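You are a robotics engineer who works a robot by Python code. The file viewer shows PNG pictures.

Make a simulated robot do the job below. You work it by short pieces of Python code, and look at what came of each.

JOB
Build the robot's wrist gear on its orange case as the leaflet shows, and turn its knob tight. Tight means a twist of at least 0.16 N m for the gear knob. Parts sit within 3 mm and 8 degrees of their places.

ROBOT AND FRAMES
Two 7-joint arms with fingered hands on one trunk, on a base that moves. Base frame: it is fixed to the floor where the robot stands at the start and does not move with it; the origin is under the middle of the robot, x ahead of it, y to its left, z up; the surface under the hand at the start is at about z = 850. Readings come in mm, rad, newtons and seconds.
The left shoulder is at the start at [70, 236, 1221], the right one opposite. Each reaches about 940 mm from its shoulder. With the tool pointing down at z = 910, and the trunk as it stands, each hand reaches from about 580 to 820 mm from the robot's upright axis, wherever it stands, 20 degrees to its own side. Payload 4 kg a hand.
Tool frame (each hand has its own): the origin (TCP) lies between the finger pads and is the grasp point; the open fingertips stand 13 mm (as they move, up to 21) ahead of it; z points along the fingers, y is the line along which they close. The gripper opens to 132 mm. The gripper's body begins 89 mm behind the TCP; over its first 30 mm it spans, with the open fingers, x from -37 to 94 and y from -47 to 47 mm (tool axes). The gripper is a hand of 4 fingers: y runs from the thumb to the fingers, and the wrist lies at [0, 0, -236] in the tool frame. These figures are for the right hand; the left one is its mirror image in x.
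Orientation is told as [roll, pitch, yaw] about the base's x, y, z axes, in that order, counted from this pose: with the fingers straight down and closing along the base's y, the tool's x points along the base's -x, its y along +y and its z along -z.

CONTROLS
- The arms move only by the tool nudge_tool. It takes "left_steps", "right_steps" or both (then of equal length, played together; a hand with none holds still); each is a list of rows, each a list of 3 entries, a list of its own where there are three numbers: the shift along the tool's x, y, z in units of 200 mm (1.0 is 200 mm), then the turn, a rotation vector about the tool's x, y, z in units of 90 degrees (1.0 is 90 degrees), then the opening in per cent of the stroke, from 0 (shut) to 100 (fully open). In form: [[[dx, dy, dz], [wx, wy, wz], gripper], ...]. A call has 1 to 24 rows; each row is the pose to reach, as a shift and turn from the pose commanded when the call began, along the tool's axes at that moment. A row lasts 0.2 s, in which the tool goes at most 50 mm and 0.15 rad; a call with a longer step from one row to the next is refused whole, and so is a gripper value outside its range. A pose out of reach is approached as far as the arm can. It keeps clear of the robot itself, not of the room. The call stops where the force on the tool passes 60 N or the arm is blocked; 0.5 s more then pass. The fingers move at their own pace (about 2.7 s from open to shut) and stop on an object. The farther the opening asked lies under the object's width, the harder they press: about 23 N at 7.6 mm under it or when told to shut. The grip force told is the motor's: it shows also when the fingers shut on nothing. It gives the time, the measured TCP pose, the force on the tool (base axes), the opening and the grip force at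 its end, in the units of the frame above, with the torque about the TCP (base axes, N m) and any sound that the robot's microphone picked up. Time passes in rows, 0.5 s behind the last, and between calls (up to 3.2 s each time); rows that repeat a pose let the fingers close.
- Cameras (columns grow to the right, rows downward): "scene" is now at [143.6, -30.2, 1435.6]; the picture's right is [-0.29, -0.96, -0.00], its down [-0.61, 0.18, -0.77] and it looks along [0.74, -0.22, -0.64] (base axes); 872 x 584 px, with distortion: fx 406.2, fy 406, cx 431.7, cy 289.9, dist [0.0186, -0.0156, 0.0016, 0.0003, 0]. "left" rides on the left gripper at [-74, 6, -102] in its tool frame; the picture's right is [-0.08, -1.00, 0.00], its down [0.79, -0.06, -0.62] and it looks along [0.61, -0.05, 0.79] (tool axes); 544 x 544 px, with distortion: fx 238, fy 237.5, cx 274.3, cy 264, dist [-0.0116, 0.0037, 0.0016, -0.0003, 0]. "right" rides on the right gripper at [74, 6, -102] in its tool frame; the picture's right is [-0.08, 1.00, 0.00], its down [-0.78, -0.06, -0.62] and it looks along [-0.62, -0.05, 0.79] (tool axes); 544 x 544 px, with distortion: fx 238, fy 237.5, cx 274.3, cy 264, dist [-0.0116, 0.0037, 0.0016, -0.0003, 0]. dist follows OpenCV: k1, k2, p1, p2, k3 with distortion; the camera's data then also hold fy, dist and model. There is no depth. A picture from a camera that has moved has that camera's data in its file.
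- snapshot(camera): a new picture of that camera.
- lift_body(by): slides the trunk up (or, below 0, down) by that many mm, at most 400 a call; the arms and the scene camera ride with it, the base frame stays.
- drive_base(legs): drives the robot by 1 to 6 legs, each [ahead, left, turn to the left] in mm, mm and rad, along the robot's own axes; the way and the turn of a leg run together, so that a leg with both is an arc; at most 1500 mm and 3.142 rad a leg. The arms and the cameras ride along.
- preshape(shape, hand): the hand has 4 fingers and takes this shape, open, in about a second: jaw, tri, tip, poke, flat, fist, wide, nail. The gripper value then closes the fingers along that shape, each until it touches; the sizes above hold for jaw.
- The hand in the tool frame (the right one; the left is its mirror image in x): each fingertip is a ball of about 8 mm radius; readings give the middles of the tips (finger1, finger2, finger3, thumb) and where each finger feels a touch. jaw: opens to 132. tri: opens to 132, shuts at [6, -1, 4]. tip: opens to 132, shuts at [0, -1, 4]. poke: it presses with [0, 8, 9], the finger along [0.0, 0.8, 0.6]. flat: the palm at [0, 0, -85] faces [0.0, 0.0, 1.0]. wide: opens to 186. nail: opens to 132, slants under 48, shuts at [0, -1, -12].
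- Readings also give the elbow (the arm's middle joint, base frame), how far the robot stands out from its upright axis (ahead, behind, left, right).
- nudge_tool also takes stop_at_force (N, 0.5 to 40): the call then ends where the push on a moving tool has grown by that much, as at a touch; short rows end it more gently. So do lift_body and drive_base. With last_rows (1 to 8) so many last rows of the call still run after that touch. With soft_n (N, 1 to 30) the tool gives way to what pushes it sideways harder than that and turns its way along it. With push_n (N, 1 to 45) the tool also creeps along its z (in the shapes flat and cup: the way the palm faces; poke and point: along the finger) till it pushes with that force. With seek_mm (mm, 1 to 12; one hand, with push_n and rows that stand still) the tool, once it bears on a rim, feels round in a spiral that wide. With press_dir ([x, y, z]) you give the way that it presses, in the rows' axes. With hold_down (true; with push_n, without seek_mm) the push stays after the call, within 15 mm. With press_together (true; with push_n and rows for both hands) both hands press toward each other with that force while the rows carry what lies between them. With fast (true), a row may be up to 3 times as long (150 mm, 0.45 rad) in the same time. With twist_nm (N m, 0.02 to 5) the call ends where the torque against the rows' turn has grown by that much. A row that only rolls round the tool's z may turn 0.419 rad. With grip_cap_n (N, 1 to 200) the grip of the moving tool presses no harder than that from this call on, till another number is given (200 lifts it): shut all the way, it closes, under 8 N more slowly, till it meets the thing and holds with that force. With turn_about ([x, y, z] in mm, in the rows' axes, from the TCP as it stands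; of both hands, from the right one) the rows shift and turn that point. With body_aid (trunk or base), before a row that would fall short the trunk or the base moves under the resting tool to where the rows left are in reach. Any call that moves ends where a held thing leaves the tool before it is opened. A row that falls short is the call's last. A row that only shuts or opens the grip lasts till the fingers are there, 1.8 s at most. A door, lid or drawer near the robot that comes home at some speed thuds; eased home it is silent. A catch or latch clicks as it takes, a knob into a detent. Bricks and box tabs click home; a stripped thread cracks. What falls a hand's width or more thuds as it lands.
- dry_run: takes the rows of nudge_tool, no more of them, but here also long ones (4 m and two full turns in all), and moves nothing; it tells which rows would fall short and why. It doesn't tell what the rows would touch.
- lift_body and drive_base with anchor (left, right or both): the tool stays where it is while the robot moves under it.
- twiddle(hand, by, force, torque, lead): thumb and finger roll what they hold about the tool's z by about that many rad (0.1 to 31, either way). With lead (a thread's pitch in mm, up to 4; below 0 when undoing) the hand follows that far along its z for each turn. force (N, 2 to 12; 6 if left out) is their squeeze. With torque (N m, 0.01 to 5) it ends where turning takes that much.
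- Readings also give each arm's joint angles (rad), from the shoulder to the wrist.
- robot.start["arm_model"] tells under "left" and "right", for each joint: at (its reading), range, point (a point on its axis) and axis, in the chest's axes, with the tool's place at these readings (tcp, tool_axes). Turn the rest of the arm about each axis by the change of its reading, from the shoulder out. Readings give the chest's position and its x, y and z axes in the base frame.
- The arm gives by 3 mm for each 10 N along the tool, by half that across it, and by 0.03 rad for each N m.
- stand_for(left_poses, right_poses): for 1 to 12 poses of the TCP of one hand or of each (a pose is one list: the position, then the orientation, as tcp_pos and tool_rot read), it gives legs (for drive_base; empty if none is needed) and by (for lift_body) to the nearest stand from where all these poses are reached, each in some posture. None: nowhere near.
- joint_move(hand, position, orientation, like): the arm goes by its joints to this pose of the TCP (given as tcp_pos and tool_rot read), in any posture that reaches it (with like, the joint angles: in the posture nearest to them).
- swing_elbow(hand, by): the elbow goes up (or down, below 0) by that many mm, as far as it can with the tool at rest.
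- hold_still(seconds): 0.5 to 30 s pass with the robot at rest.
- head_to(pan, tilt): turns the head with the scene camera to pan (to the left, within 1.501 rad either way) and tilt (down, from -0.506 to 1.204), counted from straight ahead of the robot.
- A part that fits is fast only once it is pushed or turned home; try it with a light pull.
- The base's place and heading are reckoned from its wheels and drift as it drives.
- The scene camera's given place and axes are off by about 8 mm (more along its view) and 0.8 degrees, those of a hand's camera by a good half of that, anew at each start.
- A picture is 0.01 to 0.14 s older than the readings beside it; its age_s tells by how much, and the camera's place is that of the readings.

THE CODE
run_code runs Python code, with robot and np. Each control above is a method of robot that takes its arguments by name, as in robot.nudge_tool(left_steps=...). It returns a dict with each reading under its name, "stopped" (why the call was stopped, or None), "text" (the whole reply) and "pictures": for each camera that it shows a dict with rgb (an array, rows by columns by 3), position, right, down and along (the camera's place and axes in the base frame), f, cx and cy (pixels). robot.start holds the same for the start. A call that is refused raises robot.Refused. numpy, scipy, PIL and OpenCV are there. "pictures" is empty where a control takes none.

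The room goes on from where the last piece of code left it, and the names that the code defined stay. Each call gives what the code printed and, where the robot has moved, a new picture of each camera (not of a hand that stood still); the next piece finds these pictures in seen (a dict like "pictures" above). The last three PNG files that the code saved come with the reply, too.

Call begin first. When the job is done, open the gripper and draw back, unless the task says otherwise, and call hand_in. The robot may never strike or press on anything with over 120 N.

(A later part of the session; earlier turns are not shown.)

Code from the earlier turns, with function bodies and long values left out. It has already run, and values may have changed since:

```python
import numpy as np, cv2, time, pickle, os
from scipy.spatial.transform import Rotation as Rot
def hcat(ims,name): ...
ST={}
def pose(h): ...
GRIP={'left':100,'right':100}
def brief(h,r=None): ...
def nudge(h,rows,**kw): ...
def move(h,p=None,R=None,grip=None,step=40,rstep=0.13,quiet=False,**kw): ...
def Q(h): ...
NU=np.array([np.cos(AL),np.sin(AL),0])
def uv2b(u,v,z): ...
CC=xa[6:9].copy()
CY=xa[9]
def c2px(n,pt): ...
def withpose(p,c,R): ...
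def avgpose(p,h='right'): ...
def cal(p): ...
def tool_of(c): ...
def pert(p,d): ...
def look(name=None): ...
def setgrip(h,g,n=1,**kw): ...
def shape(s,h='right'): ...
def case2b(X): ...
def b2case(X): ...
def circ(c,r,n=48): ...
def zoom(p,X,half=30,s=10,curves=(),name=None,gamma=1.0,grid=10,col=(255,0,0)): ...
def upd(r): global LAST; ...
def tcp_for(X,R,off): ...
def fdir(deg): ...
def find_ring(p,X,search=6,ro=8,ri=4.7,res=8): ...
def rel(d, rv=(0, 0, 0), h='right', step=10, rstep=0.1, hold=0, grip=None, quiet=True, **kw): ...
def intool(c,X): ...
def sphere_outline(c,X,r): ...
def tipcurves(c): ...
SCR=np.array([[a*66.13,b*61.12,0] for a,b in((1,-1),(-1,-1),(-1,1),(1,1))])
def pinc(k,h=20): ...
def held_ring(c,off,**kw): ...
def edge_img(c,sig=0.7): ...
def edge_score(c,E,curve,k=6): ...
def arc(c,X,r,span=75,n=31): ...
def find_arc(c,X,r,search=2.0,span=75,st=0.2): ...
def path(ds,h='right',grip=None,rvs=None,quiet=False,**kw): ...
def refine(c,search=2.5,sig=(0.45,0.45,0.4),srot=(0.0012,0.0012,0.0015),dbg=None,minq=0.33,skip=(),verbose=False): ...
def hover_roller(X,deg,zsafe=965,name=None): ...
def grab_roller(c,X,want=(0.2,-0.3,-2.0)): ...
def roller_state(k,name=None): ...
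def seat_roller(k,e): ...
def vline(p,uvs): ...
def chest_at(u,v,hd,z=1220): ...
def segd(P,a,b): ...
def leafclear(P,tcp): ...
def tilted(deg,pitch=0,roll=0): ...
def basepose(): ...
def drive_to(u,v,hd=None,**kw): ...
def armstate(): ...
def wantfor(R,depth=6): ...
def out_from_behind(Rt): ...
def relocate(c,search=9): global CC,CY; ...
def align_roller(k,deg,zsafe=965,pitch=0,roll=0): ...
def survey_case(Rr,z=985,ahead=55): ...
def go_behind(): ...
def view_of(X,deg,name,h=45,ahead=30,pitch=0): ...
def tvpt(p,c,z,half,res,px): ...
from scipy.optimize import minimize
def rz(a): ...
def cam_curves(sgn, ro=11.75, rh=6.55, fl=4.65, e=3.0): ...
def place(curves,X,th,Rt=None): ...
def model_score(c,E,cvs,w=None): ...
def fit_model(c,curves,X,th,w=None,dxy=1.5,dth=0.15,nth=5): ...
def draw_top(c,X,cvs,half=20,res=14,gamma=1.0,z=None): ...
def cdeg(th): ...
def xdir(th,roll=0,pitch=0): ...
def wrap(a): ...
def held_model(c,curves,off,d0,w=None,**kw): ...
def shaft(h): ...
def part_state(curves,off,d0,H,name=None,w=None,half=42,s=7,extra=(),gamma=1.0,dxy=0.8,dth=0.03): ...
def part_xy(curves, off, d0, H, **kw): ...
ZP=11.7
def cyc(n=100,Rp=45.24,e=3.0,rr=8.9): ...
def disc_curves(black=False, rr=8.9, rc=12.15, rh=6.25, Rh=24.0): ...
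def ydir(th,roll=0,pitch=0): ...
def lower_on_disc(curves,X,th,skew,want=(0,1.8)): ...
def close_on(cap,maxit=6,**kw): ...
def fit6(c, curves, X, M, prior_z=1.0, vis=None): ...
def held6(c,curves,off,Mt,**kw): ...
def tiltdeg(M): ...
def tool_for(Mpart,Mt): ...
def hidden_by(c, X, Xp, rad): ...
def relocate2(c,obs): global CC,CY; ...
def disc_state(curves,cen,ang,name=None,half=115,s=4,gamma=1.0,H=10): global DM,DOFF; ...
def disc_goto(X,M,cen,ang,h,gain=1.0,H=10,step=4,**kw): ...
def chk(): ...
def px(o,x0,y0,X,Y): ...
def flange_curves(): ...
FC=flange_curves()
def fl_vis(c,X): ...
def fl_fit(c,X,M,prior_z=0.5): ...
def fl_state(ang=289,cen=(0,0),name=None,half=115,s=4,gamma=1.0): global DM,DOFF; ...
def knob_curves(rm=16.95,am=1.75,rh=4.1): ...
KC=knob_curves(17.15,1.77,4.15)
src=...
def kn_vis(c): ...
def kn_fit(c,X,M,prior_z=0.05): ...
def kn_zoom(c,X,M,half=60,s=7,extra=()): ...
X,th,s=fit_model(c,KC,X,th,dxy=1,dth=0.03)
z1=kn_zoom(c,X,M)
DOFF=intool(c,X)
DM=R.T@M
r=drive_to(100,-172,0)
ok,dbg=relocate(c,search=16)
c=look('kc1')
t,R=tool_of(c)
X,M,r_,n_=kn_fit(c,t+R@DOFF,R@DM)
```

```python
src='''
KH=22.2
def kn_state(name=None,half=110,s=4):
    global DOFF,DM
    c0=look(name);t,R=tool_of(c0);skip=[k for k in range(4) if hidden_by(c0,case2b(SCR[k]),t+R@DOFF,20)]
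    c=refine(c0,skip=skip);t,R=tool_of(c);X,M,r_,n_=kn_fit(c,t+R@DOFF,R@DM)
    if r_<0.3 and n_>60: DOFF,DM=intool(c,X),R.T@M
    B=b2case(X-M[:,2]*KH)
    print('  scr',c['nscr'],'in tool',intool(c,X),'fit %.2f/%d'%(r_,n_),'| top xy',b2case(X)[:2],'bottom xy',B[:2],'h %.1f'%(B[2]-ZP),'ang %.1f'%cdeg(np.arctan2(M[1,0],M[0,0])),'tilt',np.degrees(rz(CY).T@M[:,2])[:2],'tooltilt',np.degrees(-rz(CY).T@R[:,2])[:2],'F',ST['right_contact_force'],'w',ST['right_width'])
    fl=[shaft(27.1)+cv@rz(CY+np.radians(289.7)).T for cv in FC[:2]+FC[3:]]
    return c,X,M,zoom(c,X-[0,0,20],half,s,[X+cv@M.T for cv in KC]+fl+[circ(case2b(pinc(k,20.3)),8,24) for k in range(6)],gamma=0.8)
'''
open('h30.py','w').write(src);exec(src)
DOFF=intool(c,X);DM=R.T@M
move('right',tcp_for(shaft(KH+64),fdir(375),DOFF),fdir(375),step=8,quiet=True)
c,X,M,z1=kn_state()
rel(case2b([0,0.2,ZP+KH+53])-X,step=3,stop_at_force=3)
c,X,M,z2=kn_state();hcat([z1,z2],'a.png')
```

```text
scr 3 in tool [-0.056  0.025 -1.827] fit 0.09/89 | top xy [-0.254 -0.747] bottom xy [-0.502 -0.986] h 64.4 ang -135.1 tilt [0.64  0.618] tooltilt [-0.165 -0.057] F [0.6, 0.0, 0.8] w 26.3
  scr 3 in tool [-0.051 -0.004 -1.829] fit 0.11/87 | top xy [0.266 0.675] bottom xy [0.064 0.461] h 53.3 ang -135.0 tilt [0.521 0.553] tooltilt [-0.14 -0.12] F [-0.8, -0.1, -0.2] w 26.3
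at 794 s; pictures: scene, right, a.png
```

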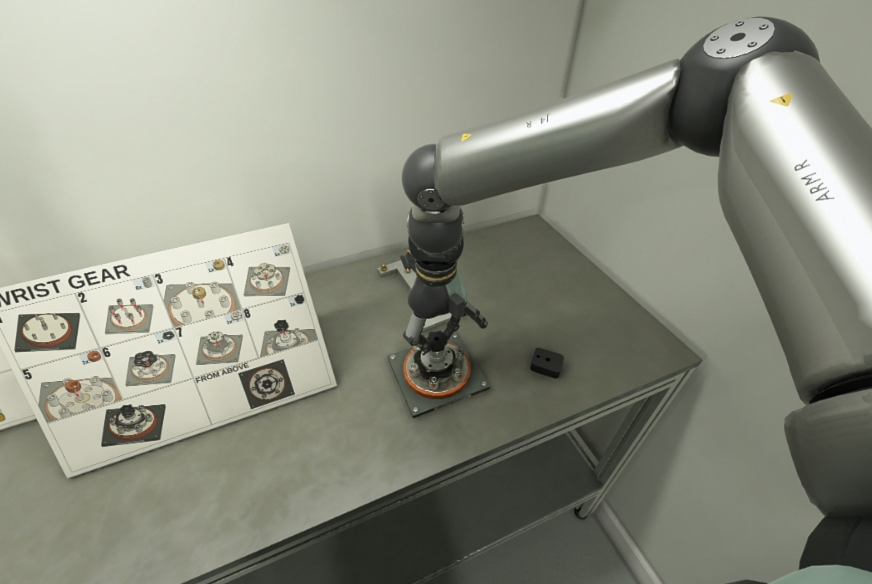

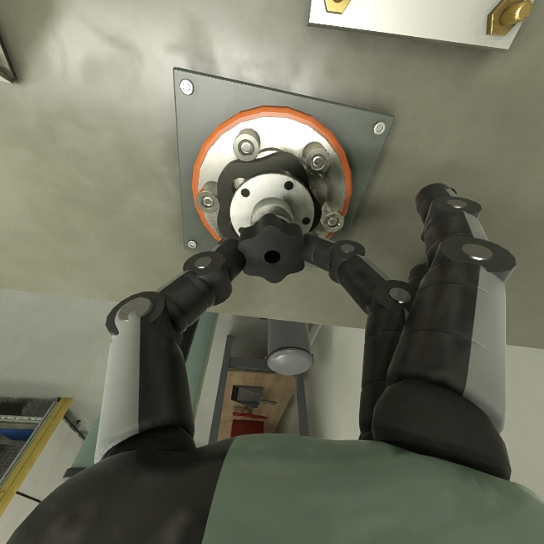

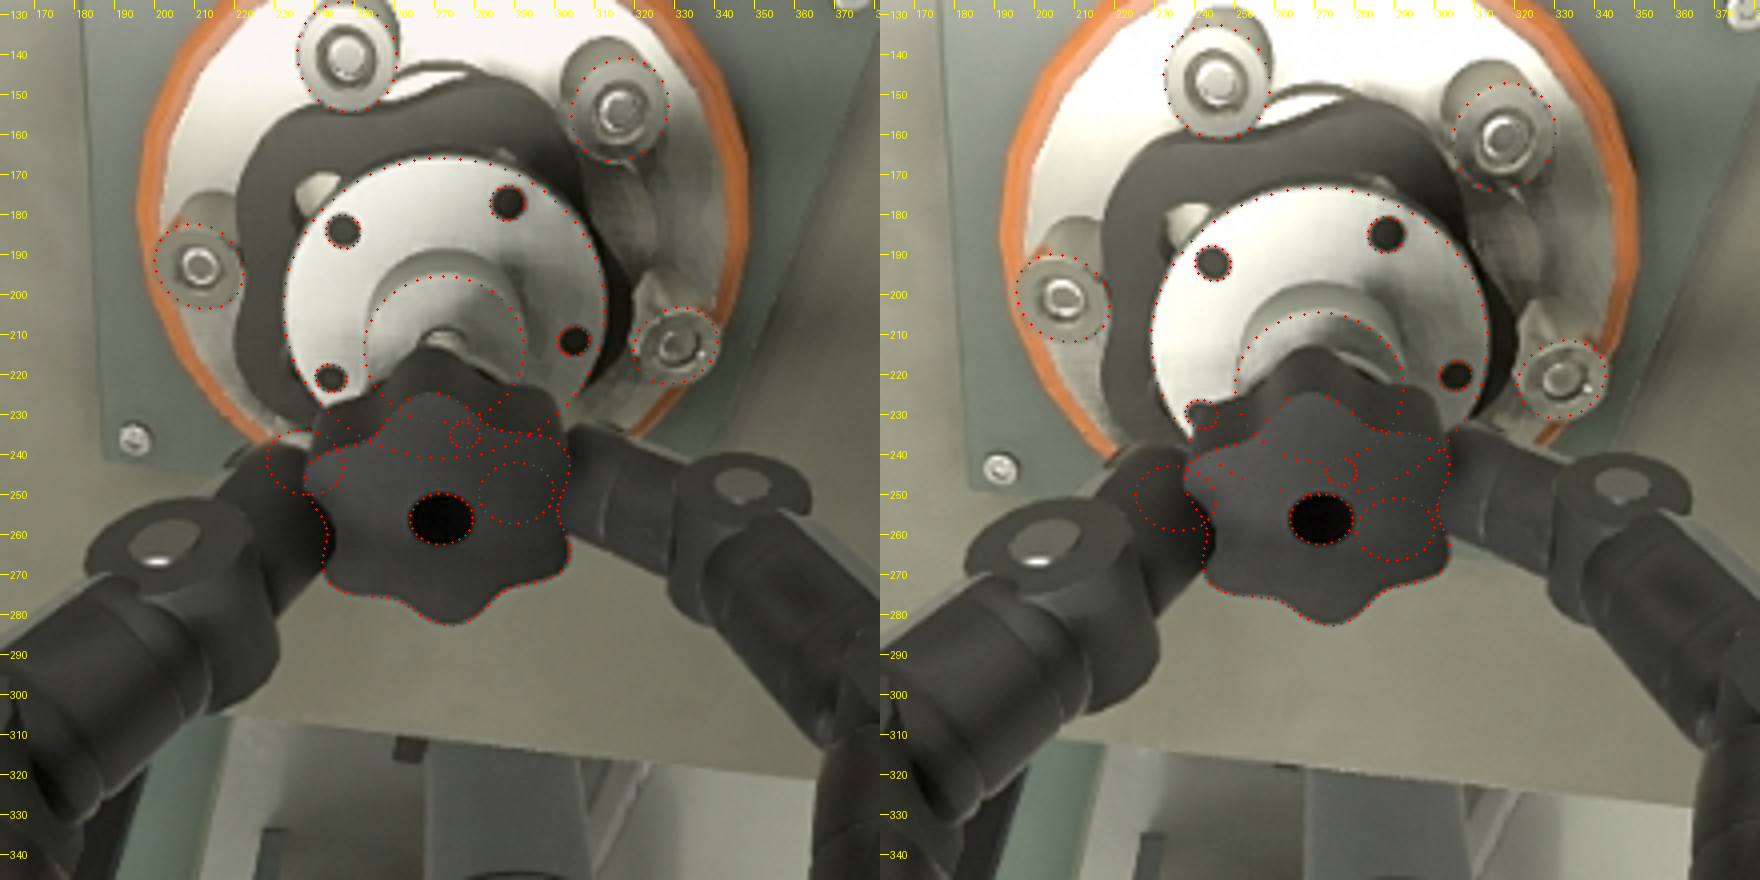

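```python
e=(case2b([0,0,0])-(X-M[:,2]*KH*0.5))[:2]*0.8
path([[e[0],e[1],-z] for z in np.arange(0.6,14.1,0.6)],stop_at_force=2.5)
c,X,M,z2=kn_state();z2.save('a.png');print(pose('right')[0])
```

```text
>> stopped in row 12 (right hand): the force on the tool changed by as much as was asked; the commanded pose now lies on the row's line, as far along as the tool got
right pos [529.8, -558.3, 940.3] rot [0.003, 0.002, 3.124] F [-0.2, -0.2, 0.0] M [0.0, 0.0, -0.03] w 26.3 gf 9.6 stopped: stopped in row 12 (right hand): the force on the tool changed by as much as was asked; the commanded pose now lies on the row's line, as far along as the tool got
  scr 3 in tool [-0.077 -0.125 -1.832] fit 0.11/87 | top xy [ 0.284 -0.007] bottom xy [ 0.266 -0.125] h 46.3 ang -135.1 tilt [0.047 0.303] tooltilt [-0.08  -0.121] F [-0.2, -0.2, 0.0] w 26.3
[ 529.8 -558.3  940.3]
at 796 s; pictures: scene, right, a.png
```

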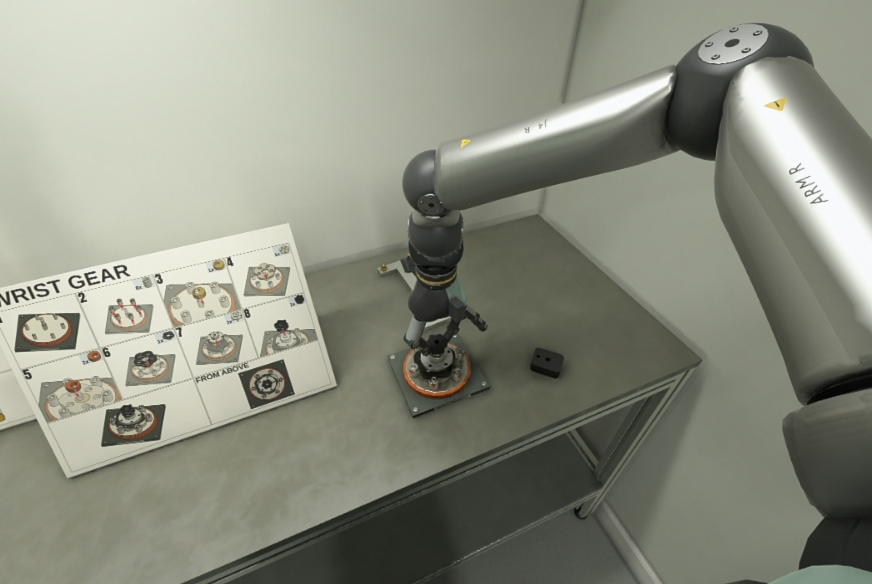

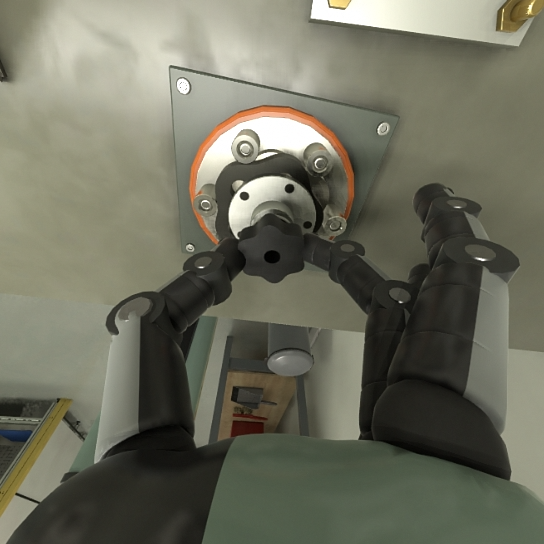

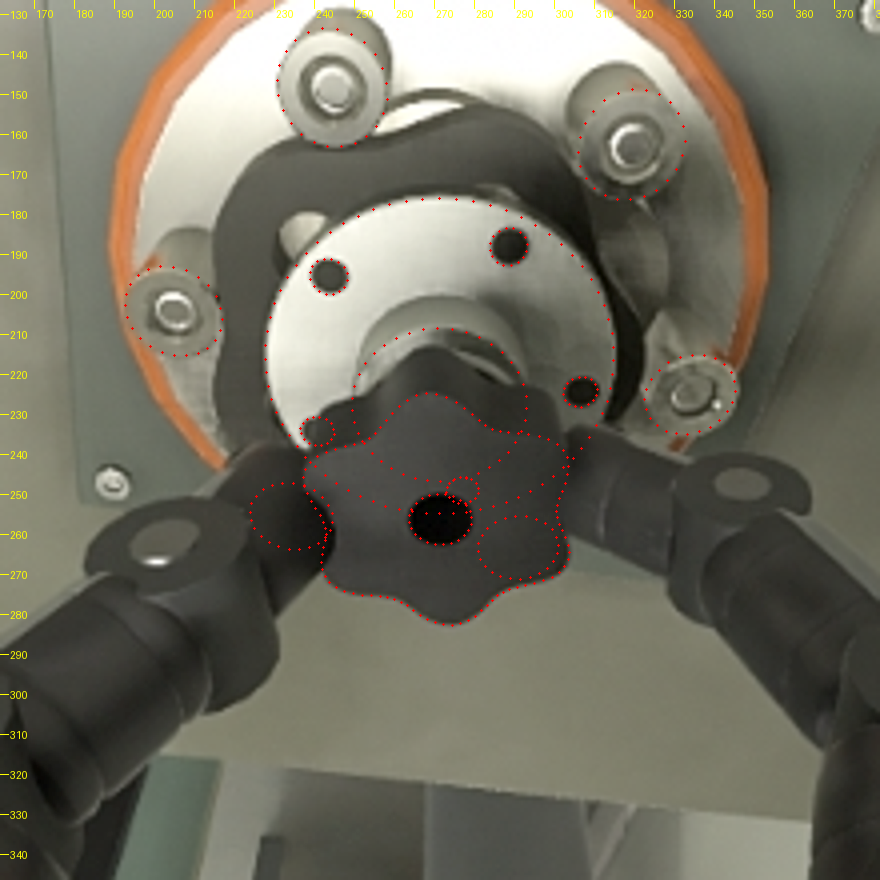

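```python
src='''
def turn(a,da=0.2,dz=0.0,g=None,**kw):
    g=GRIP['right'] if g is None else g
    n=int(np.ceil(abs(a)/da));rows=[[[0,0,float(dz*i/n/200)],[0,0,float(a*i/n/(np.pi/2))],float(g)] for i in range(1,n+1)]
    q0=Q('right')[6];r=nudge('right',rows,**kw);brief('right');print('   q7 %.2f -> %.2f'%(q0,Q('right')[6]));return r
'''
open('h31.py','w').write(src);exec(src)
print(GRIP)
setgrip('right',0,6,push_n=4);brief('right')
c,X,M,z1=kn_state()
turn(2.4,0.15,push_n=4,twist_nm=0.15)
c,X,M,z2=kn_state();hcat([z1,z2],'a.png')
```

```text
{'left': 100.0, 'right': 0.0}
right pos [529.9, -558.1, 940.7] rot [0.003, 0.002, 3.124] F [-0.8, -0.6, 4.0] M [-0.05, 0.0, 0.0] w 26.2 gf 10.4 stopped: None
  scr 3 in tool [-0.434 -0.183 -1.836] fit 0.11/88 | top xy [ 0.302 -0.268] bottom xy [ 0.342 -0.568] h 46.0 ang -135.0 tilt [-0.102  0.773] tooltilt [-0.076 -0.167] F [-0.8, -0.6, 4.0] w 26.2
right pos [530.4, -556.6, 939.2] rot [0.001, -0.002, 0.728] F [-1.4, -0.8, 4.2] M [-0.04, -0.01, 0.03] w 26.3 gf 9.8 stopped: None
   q7 -2.33 -> -0.05
  scr 3 in tool [-0.394 -0.211 -1.839] fit 0.13/94 | top xy [-0.396  0.488] bottom xy [-0.682  0.664] h 45.1 ang 88.6 tilt [ 0.737 -0.455] tooltilt [0.095 0.087] F [-1.4, -0.8, 4.2] w 26.3
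at 801 s; pictures: scene, right, a.png
```

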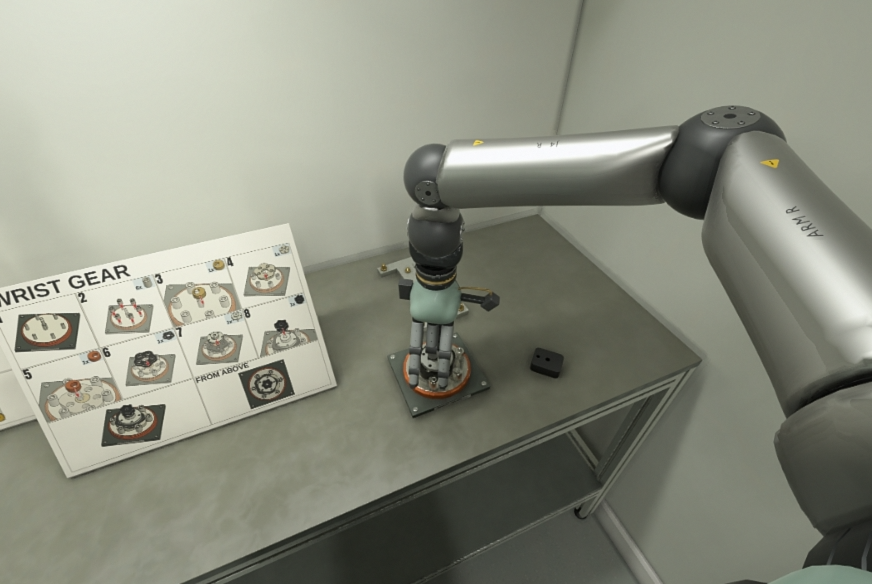

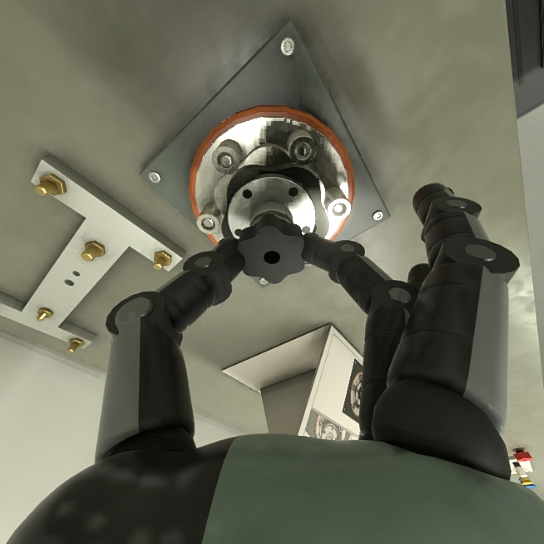

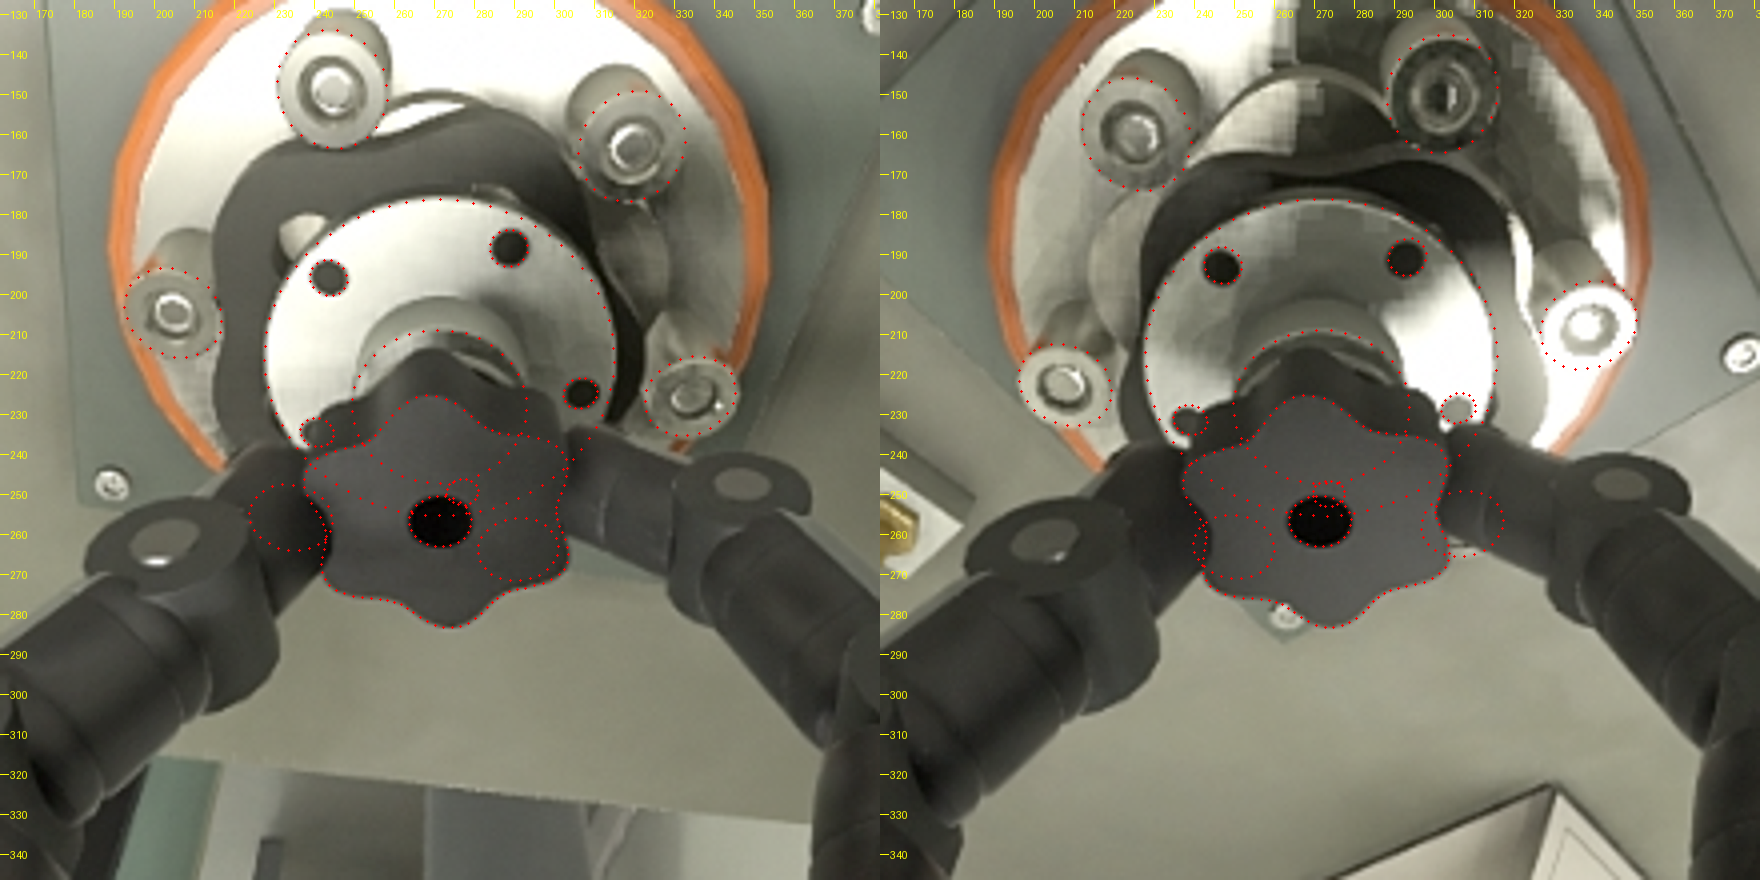

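```python
armstate()
turn(2.4,0.15,push_n=4,twist_nm=0.15);armstate()
c,X,M,z2=kn_state();z2.save('a.png')
```

```text
q [ 1.663  0.616 -1.833  1.578 -1.358  0.073 -0.051] elbow [ 467. -589. 1310.] tcp [ 664.  -387.7  939.2] leaf clearance 191 chest z 1291.8
right pos [529.5, -556.9, 938.4] rot [0.0, 0.003, -1.677] F [-0.6, -1.1, 2.5] M [0.02, 0.0, 0.03] w 26.3 gf 9.8 stopped: None
   q7 -0.05 -> 2.30
  q [ 1.532  0.632 -1.63   1.545 -1.484 -0.026  2.304] elbow [ 464. -591. 1280.] tcp [ 663.2 -388.2  938.4] leaf clearance 191 chest z 1291.8
  scr 2 in tool [-0.696 -0.086 -1.844] fit 0.14/73 | top xy [0.901 0.234] bottom xy [1.323 0.198] h 44.5 ang -49.1 tilt [-1.09   0.093] tooltilt [0.192 0.135] F [-0.6, -1.1, 2.5] w 26.3
at 805 s; pictures: scene, right, a.png
```

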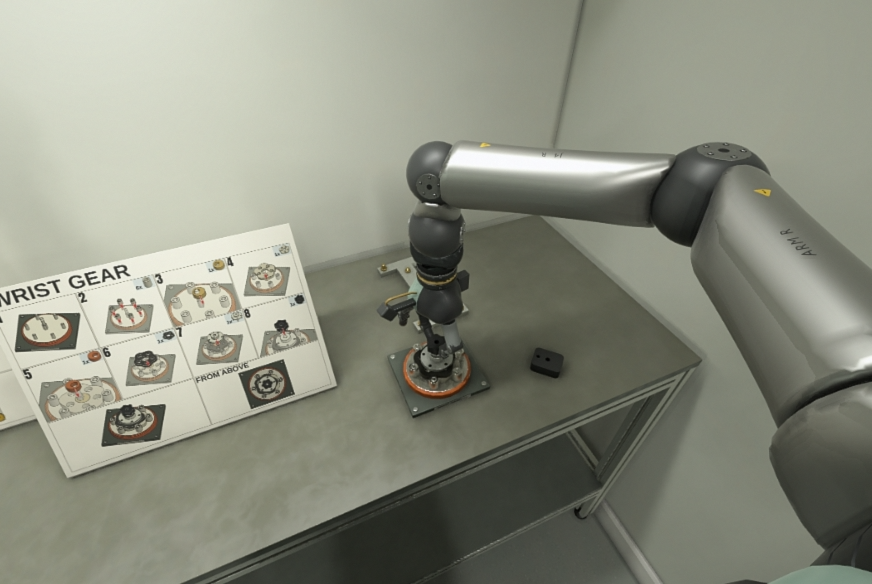

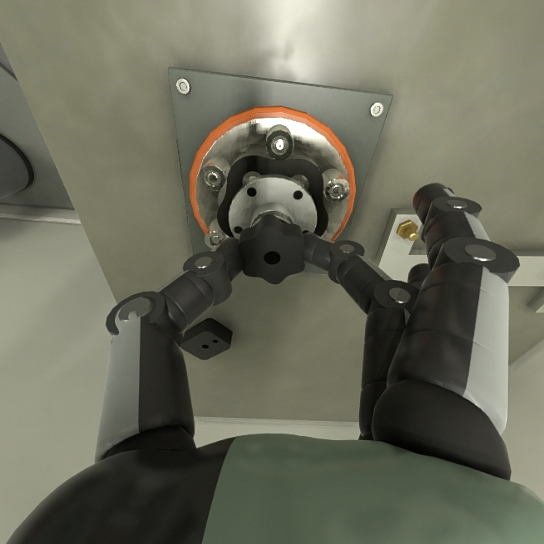

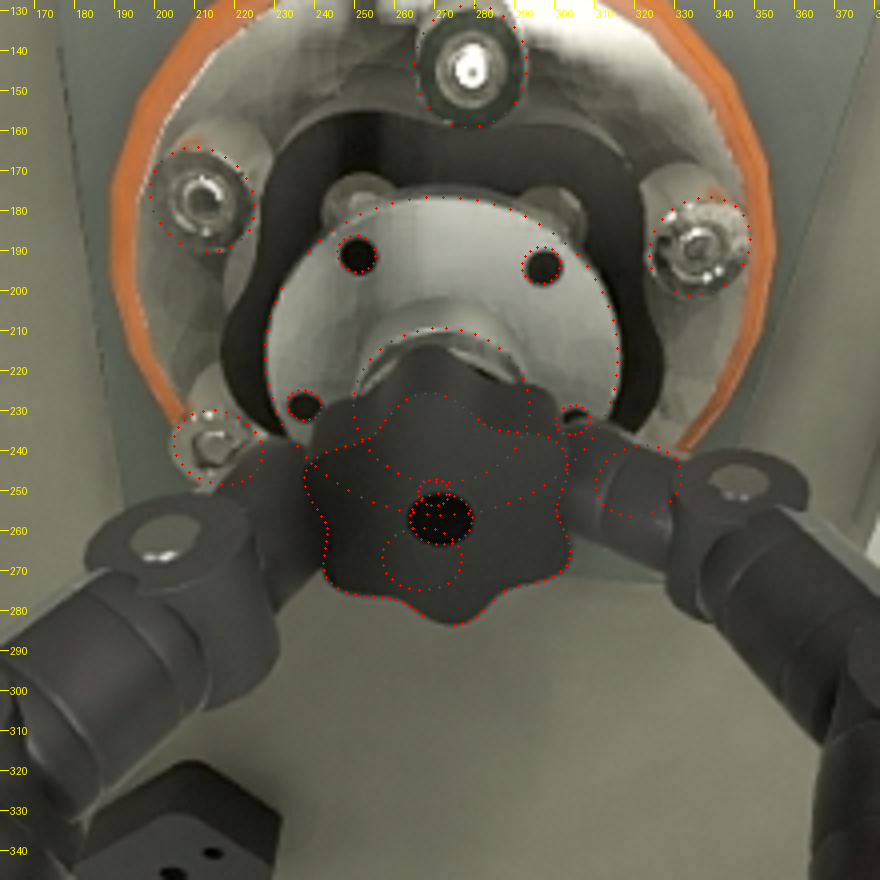

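```python
src='''
def kn_height(c,th0=None,h0=67):
    # knob on the shaft's axis: height of its top and its angle
    E=edge_img(c,0.9);t,R=tool_of(c)
    cand=[(model_score(c,E,place(KC,shaft(h),CY+a),w=[1,1]),h,a) for h in np.arange(h0-7,h0+3,1.0) for a in np.radians(np.arange(0,60,5))]
    _,h,a=max(cand);E=edge_img(c,0.7);d=np.cross(R[:,0],[0,0,1.])
    o=minimize(lambda x:-model_score(c,E,place(KC,shaft(x[0])+d*x[2],CY+x[1]/10),w=[1,1]),[h,a*10,0],method='Nelder-Mead',options=dict(xatol=0.01,fatol=1e-4,initial_simplex=np.vstack([[h,a*10,0],np.array([h,a*10,0])+0.4*np.eye(3)])))
    return o.x[0],np.degrees(o.x[1]/10)%60,o.x[2],-o.fun
'''
open('h32.py','w').write(src);exec(src)
print(kn_height(c))
upd(robot.hold_still(seconds=0.6));brief('right')
path([[0,0,z] for z in np.arange(0.4,3.3,0.4)],stop_at_force=5.5)
upd(robot.hold_still(seconds=0.8));brief('right')
c,X,M,z2=kn_state();print(kn_height(c))
```

```text
(np.float64(67.9498152966912), np.float64(11.015166289433033), np.float64(0.1166133958221658), np.float64(0.8905564338842971))
right pos [529.6, -557.0, 938.2] rot [0.0, 0.005, -1.677] F [-0.3, -0.5, 4.2] M [0.02, 0.01, 0.02] w 26.6 gf 9.9 stopped: None
   >> stopped in row 5 (right hand): the force on the tool changed by as much as was asked; the commanded pose now lies on the row's line, as far along as the tool got
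right pos [529.6, -557.0, 938.3] rot [0.0, 0.005, -1.677] F [-0.1, -0.5, 2.5] M [-0.03, -0.02, 0.0] w 26.6 gf 9.9 stopped: stopped in row 5 (right hand): the force on the tool changed by as much as was asked; the commanded pose now lies on the row's line, as far along as the tool got
right pos [529.6, -557.0, 938.3] rot [0.0, 0.003, -1.677] F [-0.7, 0.0, 2.8] M [0.01, 0.01, -0.01] w 26.6 gf 10.9 stopped: None
  scr 2 in tool [-0.745 -0.213 -1.848] fit 0.14/79 | top xy [0.978 0.247] bottom xy [1.413 0.336] h 44.4 ang -49.4 tilt [-1.124 -0.23 ] tooltilt [0.19  0.115] F [-0.7, 0.0, 2.8] w 26.6
(np.float64(68.10092287879715), np.float64(10.503446202148089), np.float64(0.1406399424699437), np.float64(0.9535064349389255))
at 808 s; pictures: scene
```

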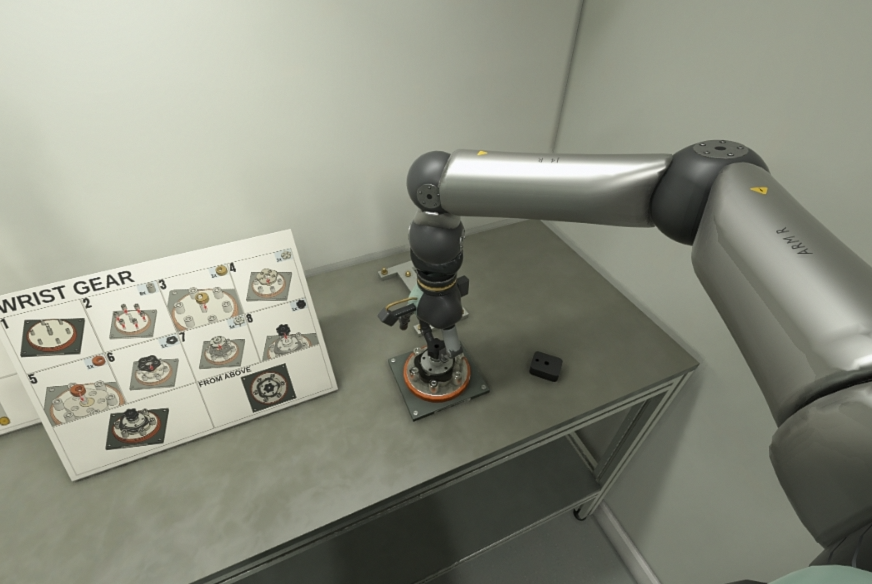

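```python
armstate()
rel([0,0,2.0],step=0.5,hold=4);brief('right')
c,X,M,z2=kn_state();print(kn_height(c))
```

```text
q [ 1.546  0.627 -1.689  1.543 -1.433 -0.014  2.309] elbow [ 469. -592. 1292.] tcp [ 663.3 -388.3  938.3] leaf clearance 188 chest z 1303.0
right pos [530.9, -557.6, 940.5] rot [-0.002, 0.003, -1.677] F [0.4, -0.1, -0.6] M [0.02, 0.0, -0.01] w 26.0 gf 10.3 stopped: None
  scr 2 in tool [-0.255 -0.01  -1.85 ] fit 0.14/77 | top xy [0.456 0.492] bottom xy [0.679 0.51 ] h 45.5 ang -49.2 tilt [-0.577 -0.047] tooltilt [0.16  0.244] F [0.4, -0.1, -0.6] w 26.0
(np.float64(68.52918557867713), np.float64(10.644231929793472), np.float64(0.4422022236294248), np.float64(0.9435679249503293))
at 810 s; pictures: scene
```

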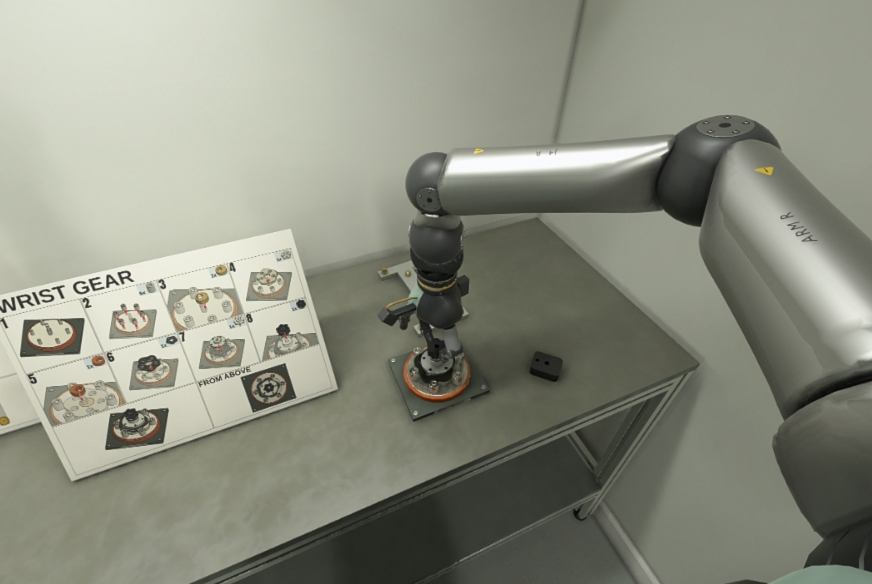

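```python
rel([0,0,1.5],step=0.5,hold=4);brief('right')
c,X,M,z2=kn_state();print(kn_height(c));z2.save('a.png')
```

```text
right pos [529.5, -557.5, 940.2] rot [-0.002, 0.005, -1.677] F [-0.4, -0.5, -6.6] M [0.0, 0.0, 0.03] w 25.6 gf 9.9 stopped: None
  scr 2 in tool [ 0.212 -0.105 -1.848] fit 0.14/76 | top xy [0.131 0.244] bottom xy [0.108 0.245] h 45.9 ang -49.3 tilt [ 0.06  -0.002] tooltilt [0.287 0.181] F [-0.4, -0.5, -6.6] w 25.6
(np.float64(68.31269529994572), np.float64(10.631224014087797), np.float64(0.2918142861332366), np.float64(0.9246956990883862))
at 811 s; pictures: scene, a.png
```

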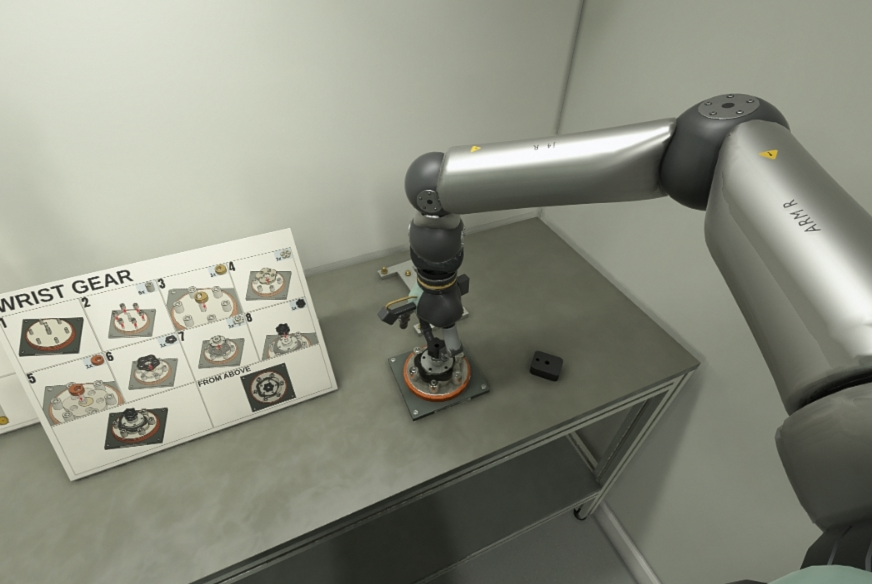

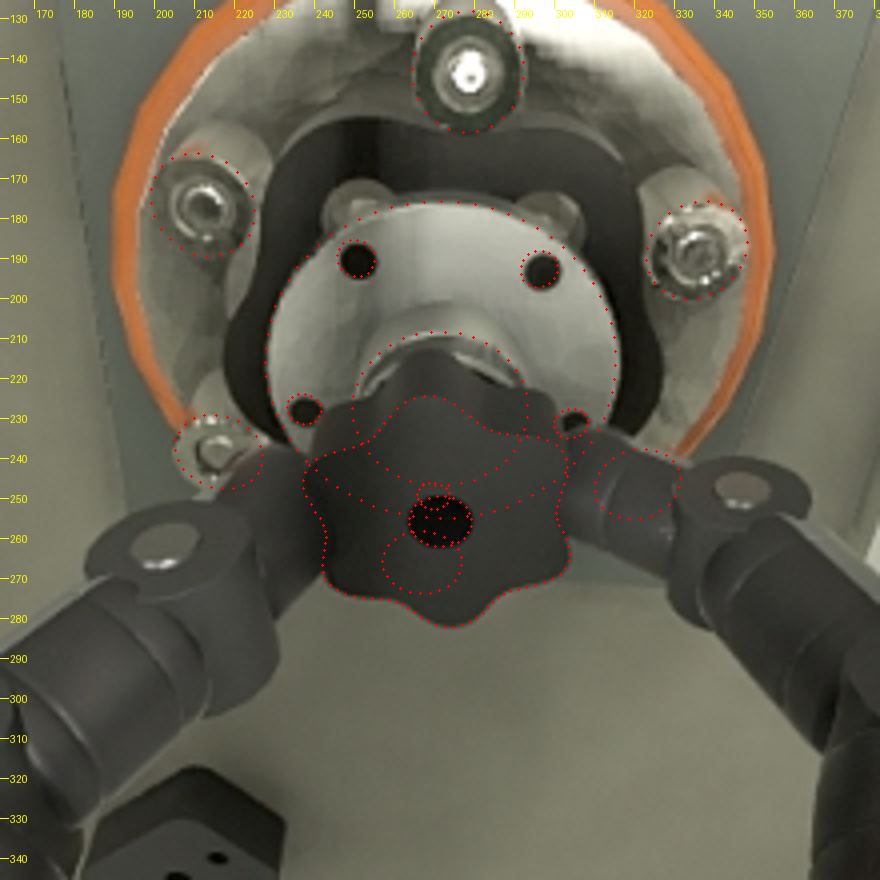

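```python
src='''
KT=[68.2]
def kn_look(name=None):
    c0=look(name);t,R=tool_of(c0);skip=[k for k in range(4) if hidden_by(c0,case2b(SCR[k]),shaft(KT[-1]),20)]
    c=refine(c0,skip=skip);h,a,lat,q=kn_height(c,h0=KT[-1]);t,R=tool_of(c)
    fa=cdeg(np.arctan2(R[1,1],R[0,1]));sk=(a+30-fa+30)%60-30
    o=intool(c,shaft(h))
    print('  knob top h %.2f ang %.1f lat %.2f q %.2f scr %d | in tool'%(h,a,lat,q,c['nscr']),o,'valley-finger %.1f'%sk,'q7 %.2f'%Q('right')[6],'F',ST['right_contact_force'],'w',ST['right_width'])
    return c,h,a,o,sk,q
def kn_pic(c,h,a,half=110,s=4):
    fl=[shaft(27.1)+cv@rz(CY+np.radians(289.7)).T for cv in FC[:2]+FC[3:]]
    return zoom(c,shaft(h-20),half,s,place(KC,shaft(h),CY+np.radians(a))+fl,gamma=0.8)
def qturn(a,da,**kw):
    n=int(np.ceil(abs(a)/da));rows=[[[0,0,0],[0,0,float(a*i/n/(np.pi/2))],float(GRIP['right'])] for i in range(1,n+1)]
    return nudge('right',rows,**kw)
def wind_back(q_to=-2.5):
    setgrip('right',40,5)
    assert ST['right_width']>48,ST['right_width']
    a=-np.floor((Q('right')[6]-q_to)/(np.pi/3)+0.12)*np.pi/3
    for i in range(2):
        r=qturn(a/2,0.25)
        assert not r['stopped']
def kn_align(tol=0.6):
    for it in range(3):
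        c,h,a,o,sk,q=kn_look();assert q>0.6
        t,R=tool_of(c);e=o-[0,-0.2,-2.3]
        if np.abs(e[:2]).max()<tol and abs(e[2])<1.0 and abs(sk)<2.5: break
        assert np.abs(e).max()<5
        Rd=fdir(cdeg(np.arctan2(R[1,1],R[0,1]))+sk);rv=Rot.from_matrix(Rd@R.T).as_rotvec()
        if np.linalg.norm(rv[:2])<0.012: rv[:2]=0
        rel(R@e*0.85,rv=rv,step=1.5,rstep=0.1)
    KT.append(h);return c,h,a
'''
open('h33.py','w').write(src);exec(src)
rel([0,0,-1.4],step=0.5,hold=2);brief('right')
wind_back();armstate()
c,h,a=kn_align();kn_pic(c,h,a).save('a.png')
```

```text
right pos [529.5, -557.5, 940.0] rot [-0.002, 0.005, -1.677] F [-0.1, 0.2, -3.5] M [0.0, 0.0, 0.02] w 25.5 gf 9.7 stopped: None
  q [ 1.862  0.531 -2.206  1.621 -1.07   0.227 -1.73 ] elbow [ 474. -568. 1379.] tcp [ 663.4 -387.8  940.8] leaf clearance 189 chest z 1305.5
  knob top h 67.64 ang 10.9 lat 0.17 q 1.16 scr 3 | in tool [-0.384  0.541 -1.321] valley-finger 0.7 q7 -1.73 F [0.1, 0.8, 1.4] w 52.5
  knob top h 67.57 ang 10.6 lat 0.23 q 1.11 scr 3 | in tool [-0.436 -0.911 -2.49 ] valley-finger -0.1 q7 -1.74 F [0.9, 0.1, 0.8] w 52.5
  knob top h 67.47 ang 10.7 lat 0.07 q 1.15 scr 3 | in tool [-0.186 -0.048 -2.363] valley-finger -0.0 q7 -1.74 F [-0.1, -0.5, -0.5] w 52.5
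at 820 s; pictures: scene, right, a.png
```

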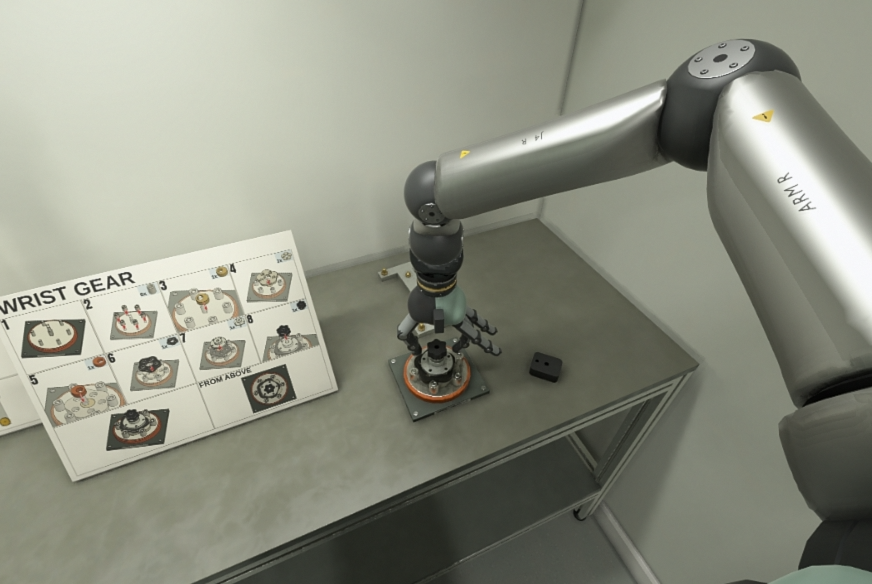

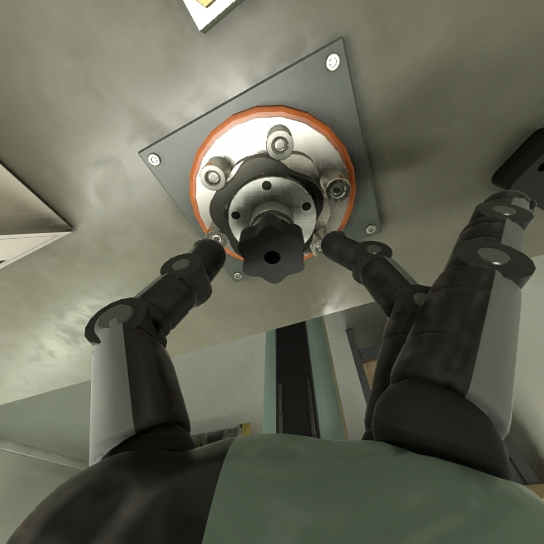

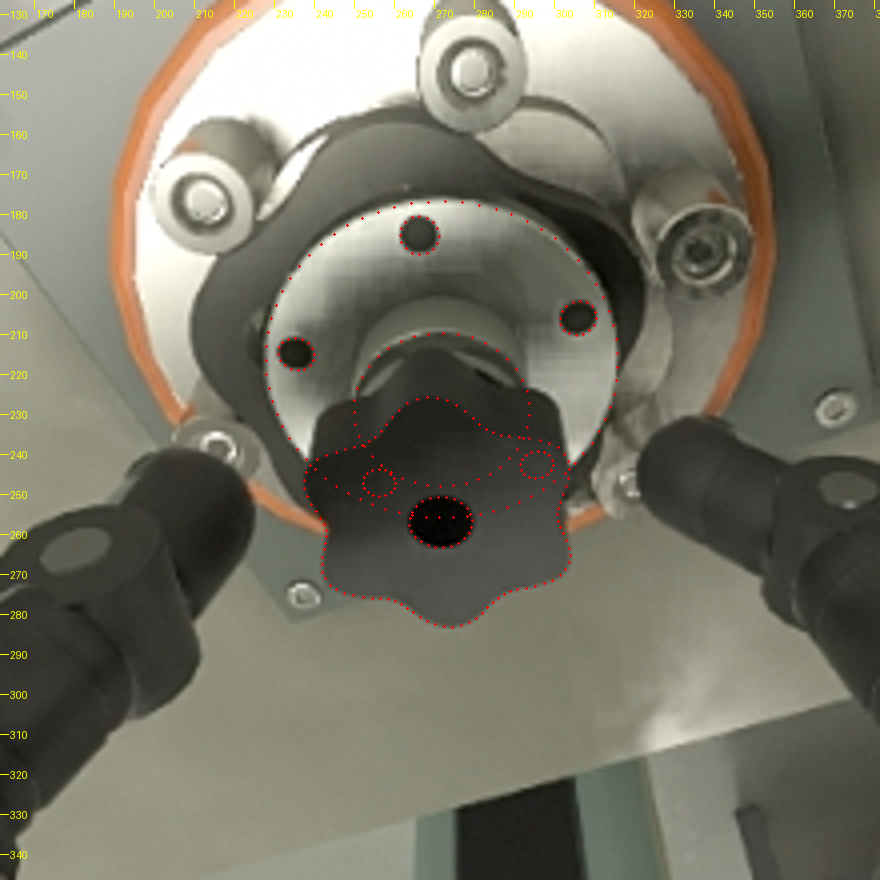

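```python
src='''
TURNED=[4.8]
def stroke(q_to=2.55,da=0.15,tw=0.12,cap=10):
    assert close_on(cap)
    a=q_to-Q('right')[6]+0.08;n=2 if a/da<=48 else int(np.ceil(a/da/24))
    for i in range(n):
        _,Ra=pose('right');r=turn(a/n,da,push_n=2,twist_nm=tw);_,Rb=pose('right')
        TURNED.append(Rot.from_matrix(Ra.T@Rb).as_rotvec()[2])
        if r['stopped']: return False
    return True
'''
open('h34.py','w').write(src);exec(src)
if stroke():
    wind_back();c,h,a=kn_align();print('turns',sum(TURNED)/2/np.pi);armstate();kn_pic(c,h,a).save('a.png')
```

```text
close w 26.6 gf 10.3 F [-0.2, 0.7, 0.0] ['right_touch: [-, [0.1, 14.5, 4.8], -, [-0.8, -15.2, 3.6]]']
  close w 26.1 gf 10.2 F [0.4, 0.4, 0.4] ['right_touch: [-, [-0.3, 15.3, 4.4], -, [-0.4, -15.4, 2.9]]']
right pos [530.0, -556.2, 937.6] rot [-0.002, 0.002, 0.338] F [1.2, 0.3, 1.8] M [-0.03, -0.05, 0.03] w 26.0 gf 10.0 stopped: None
   q7 -1.74 -> 0.34
right pos [528.3, -556.6, 937.4] rot [-0.001, -0.001, -1.853] F [0.6, -1.5, 2.0] M [0.0, -0.01, 0.05] w 25.9 gf 10.2 stopped: None
   q7 0.34 -> 2.47
  knob top h 66.93 ang 1.0 lat 0.06 q 1.25 scr 3 | in tool [ 0.118 -0.21  -3.27 ] valley-finger 0.7 q7 -1.56 F [-0.1, -0.5, 0.1] w 52.1
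turns 1.460563826817715
  q [ 1.868  0.541 -2.189  1.628 -1.091  0.23  -1.564] elbow [ 472. -570. 1370.] tcp [ 661.9 -388.2  937.5] leaf clearance 191 chest z 1296.1
at 836 s; pictures: scene, right, a.png
```

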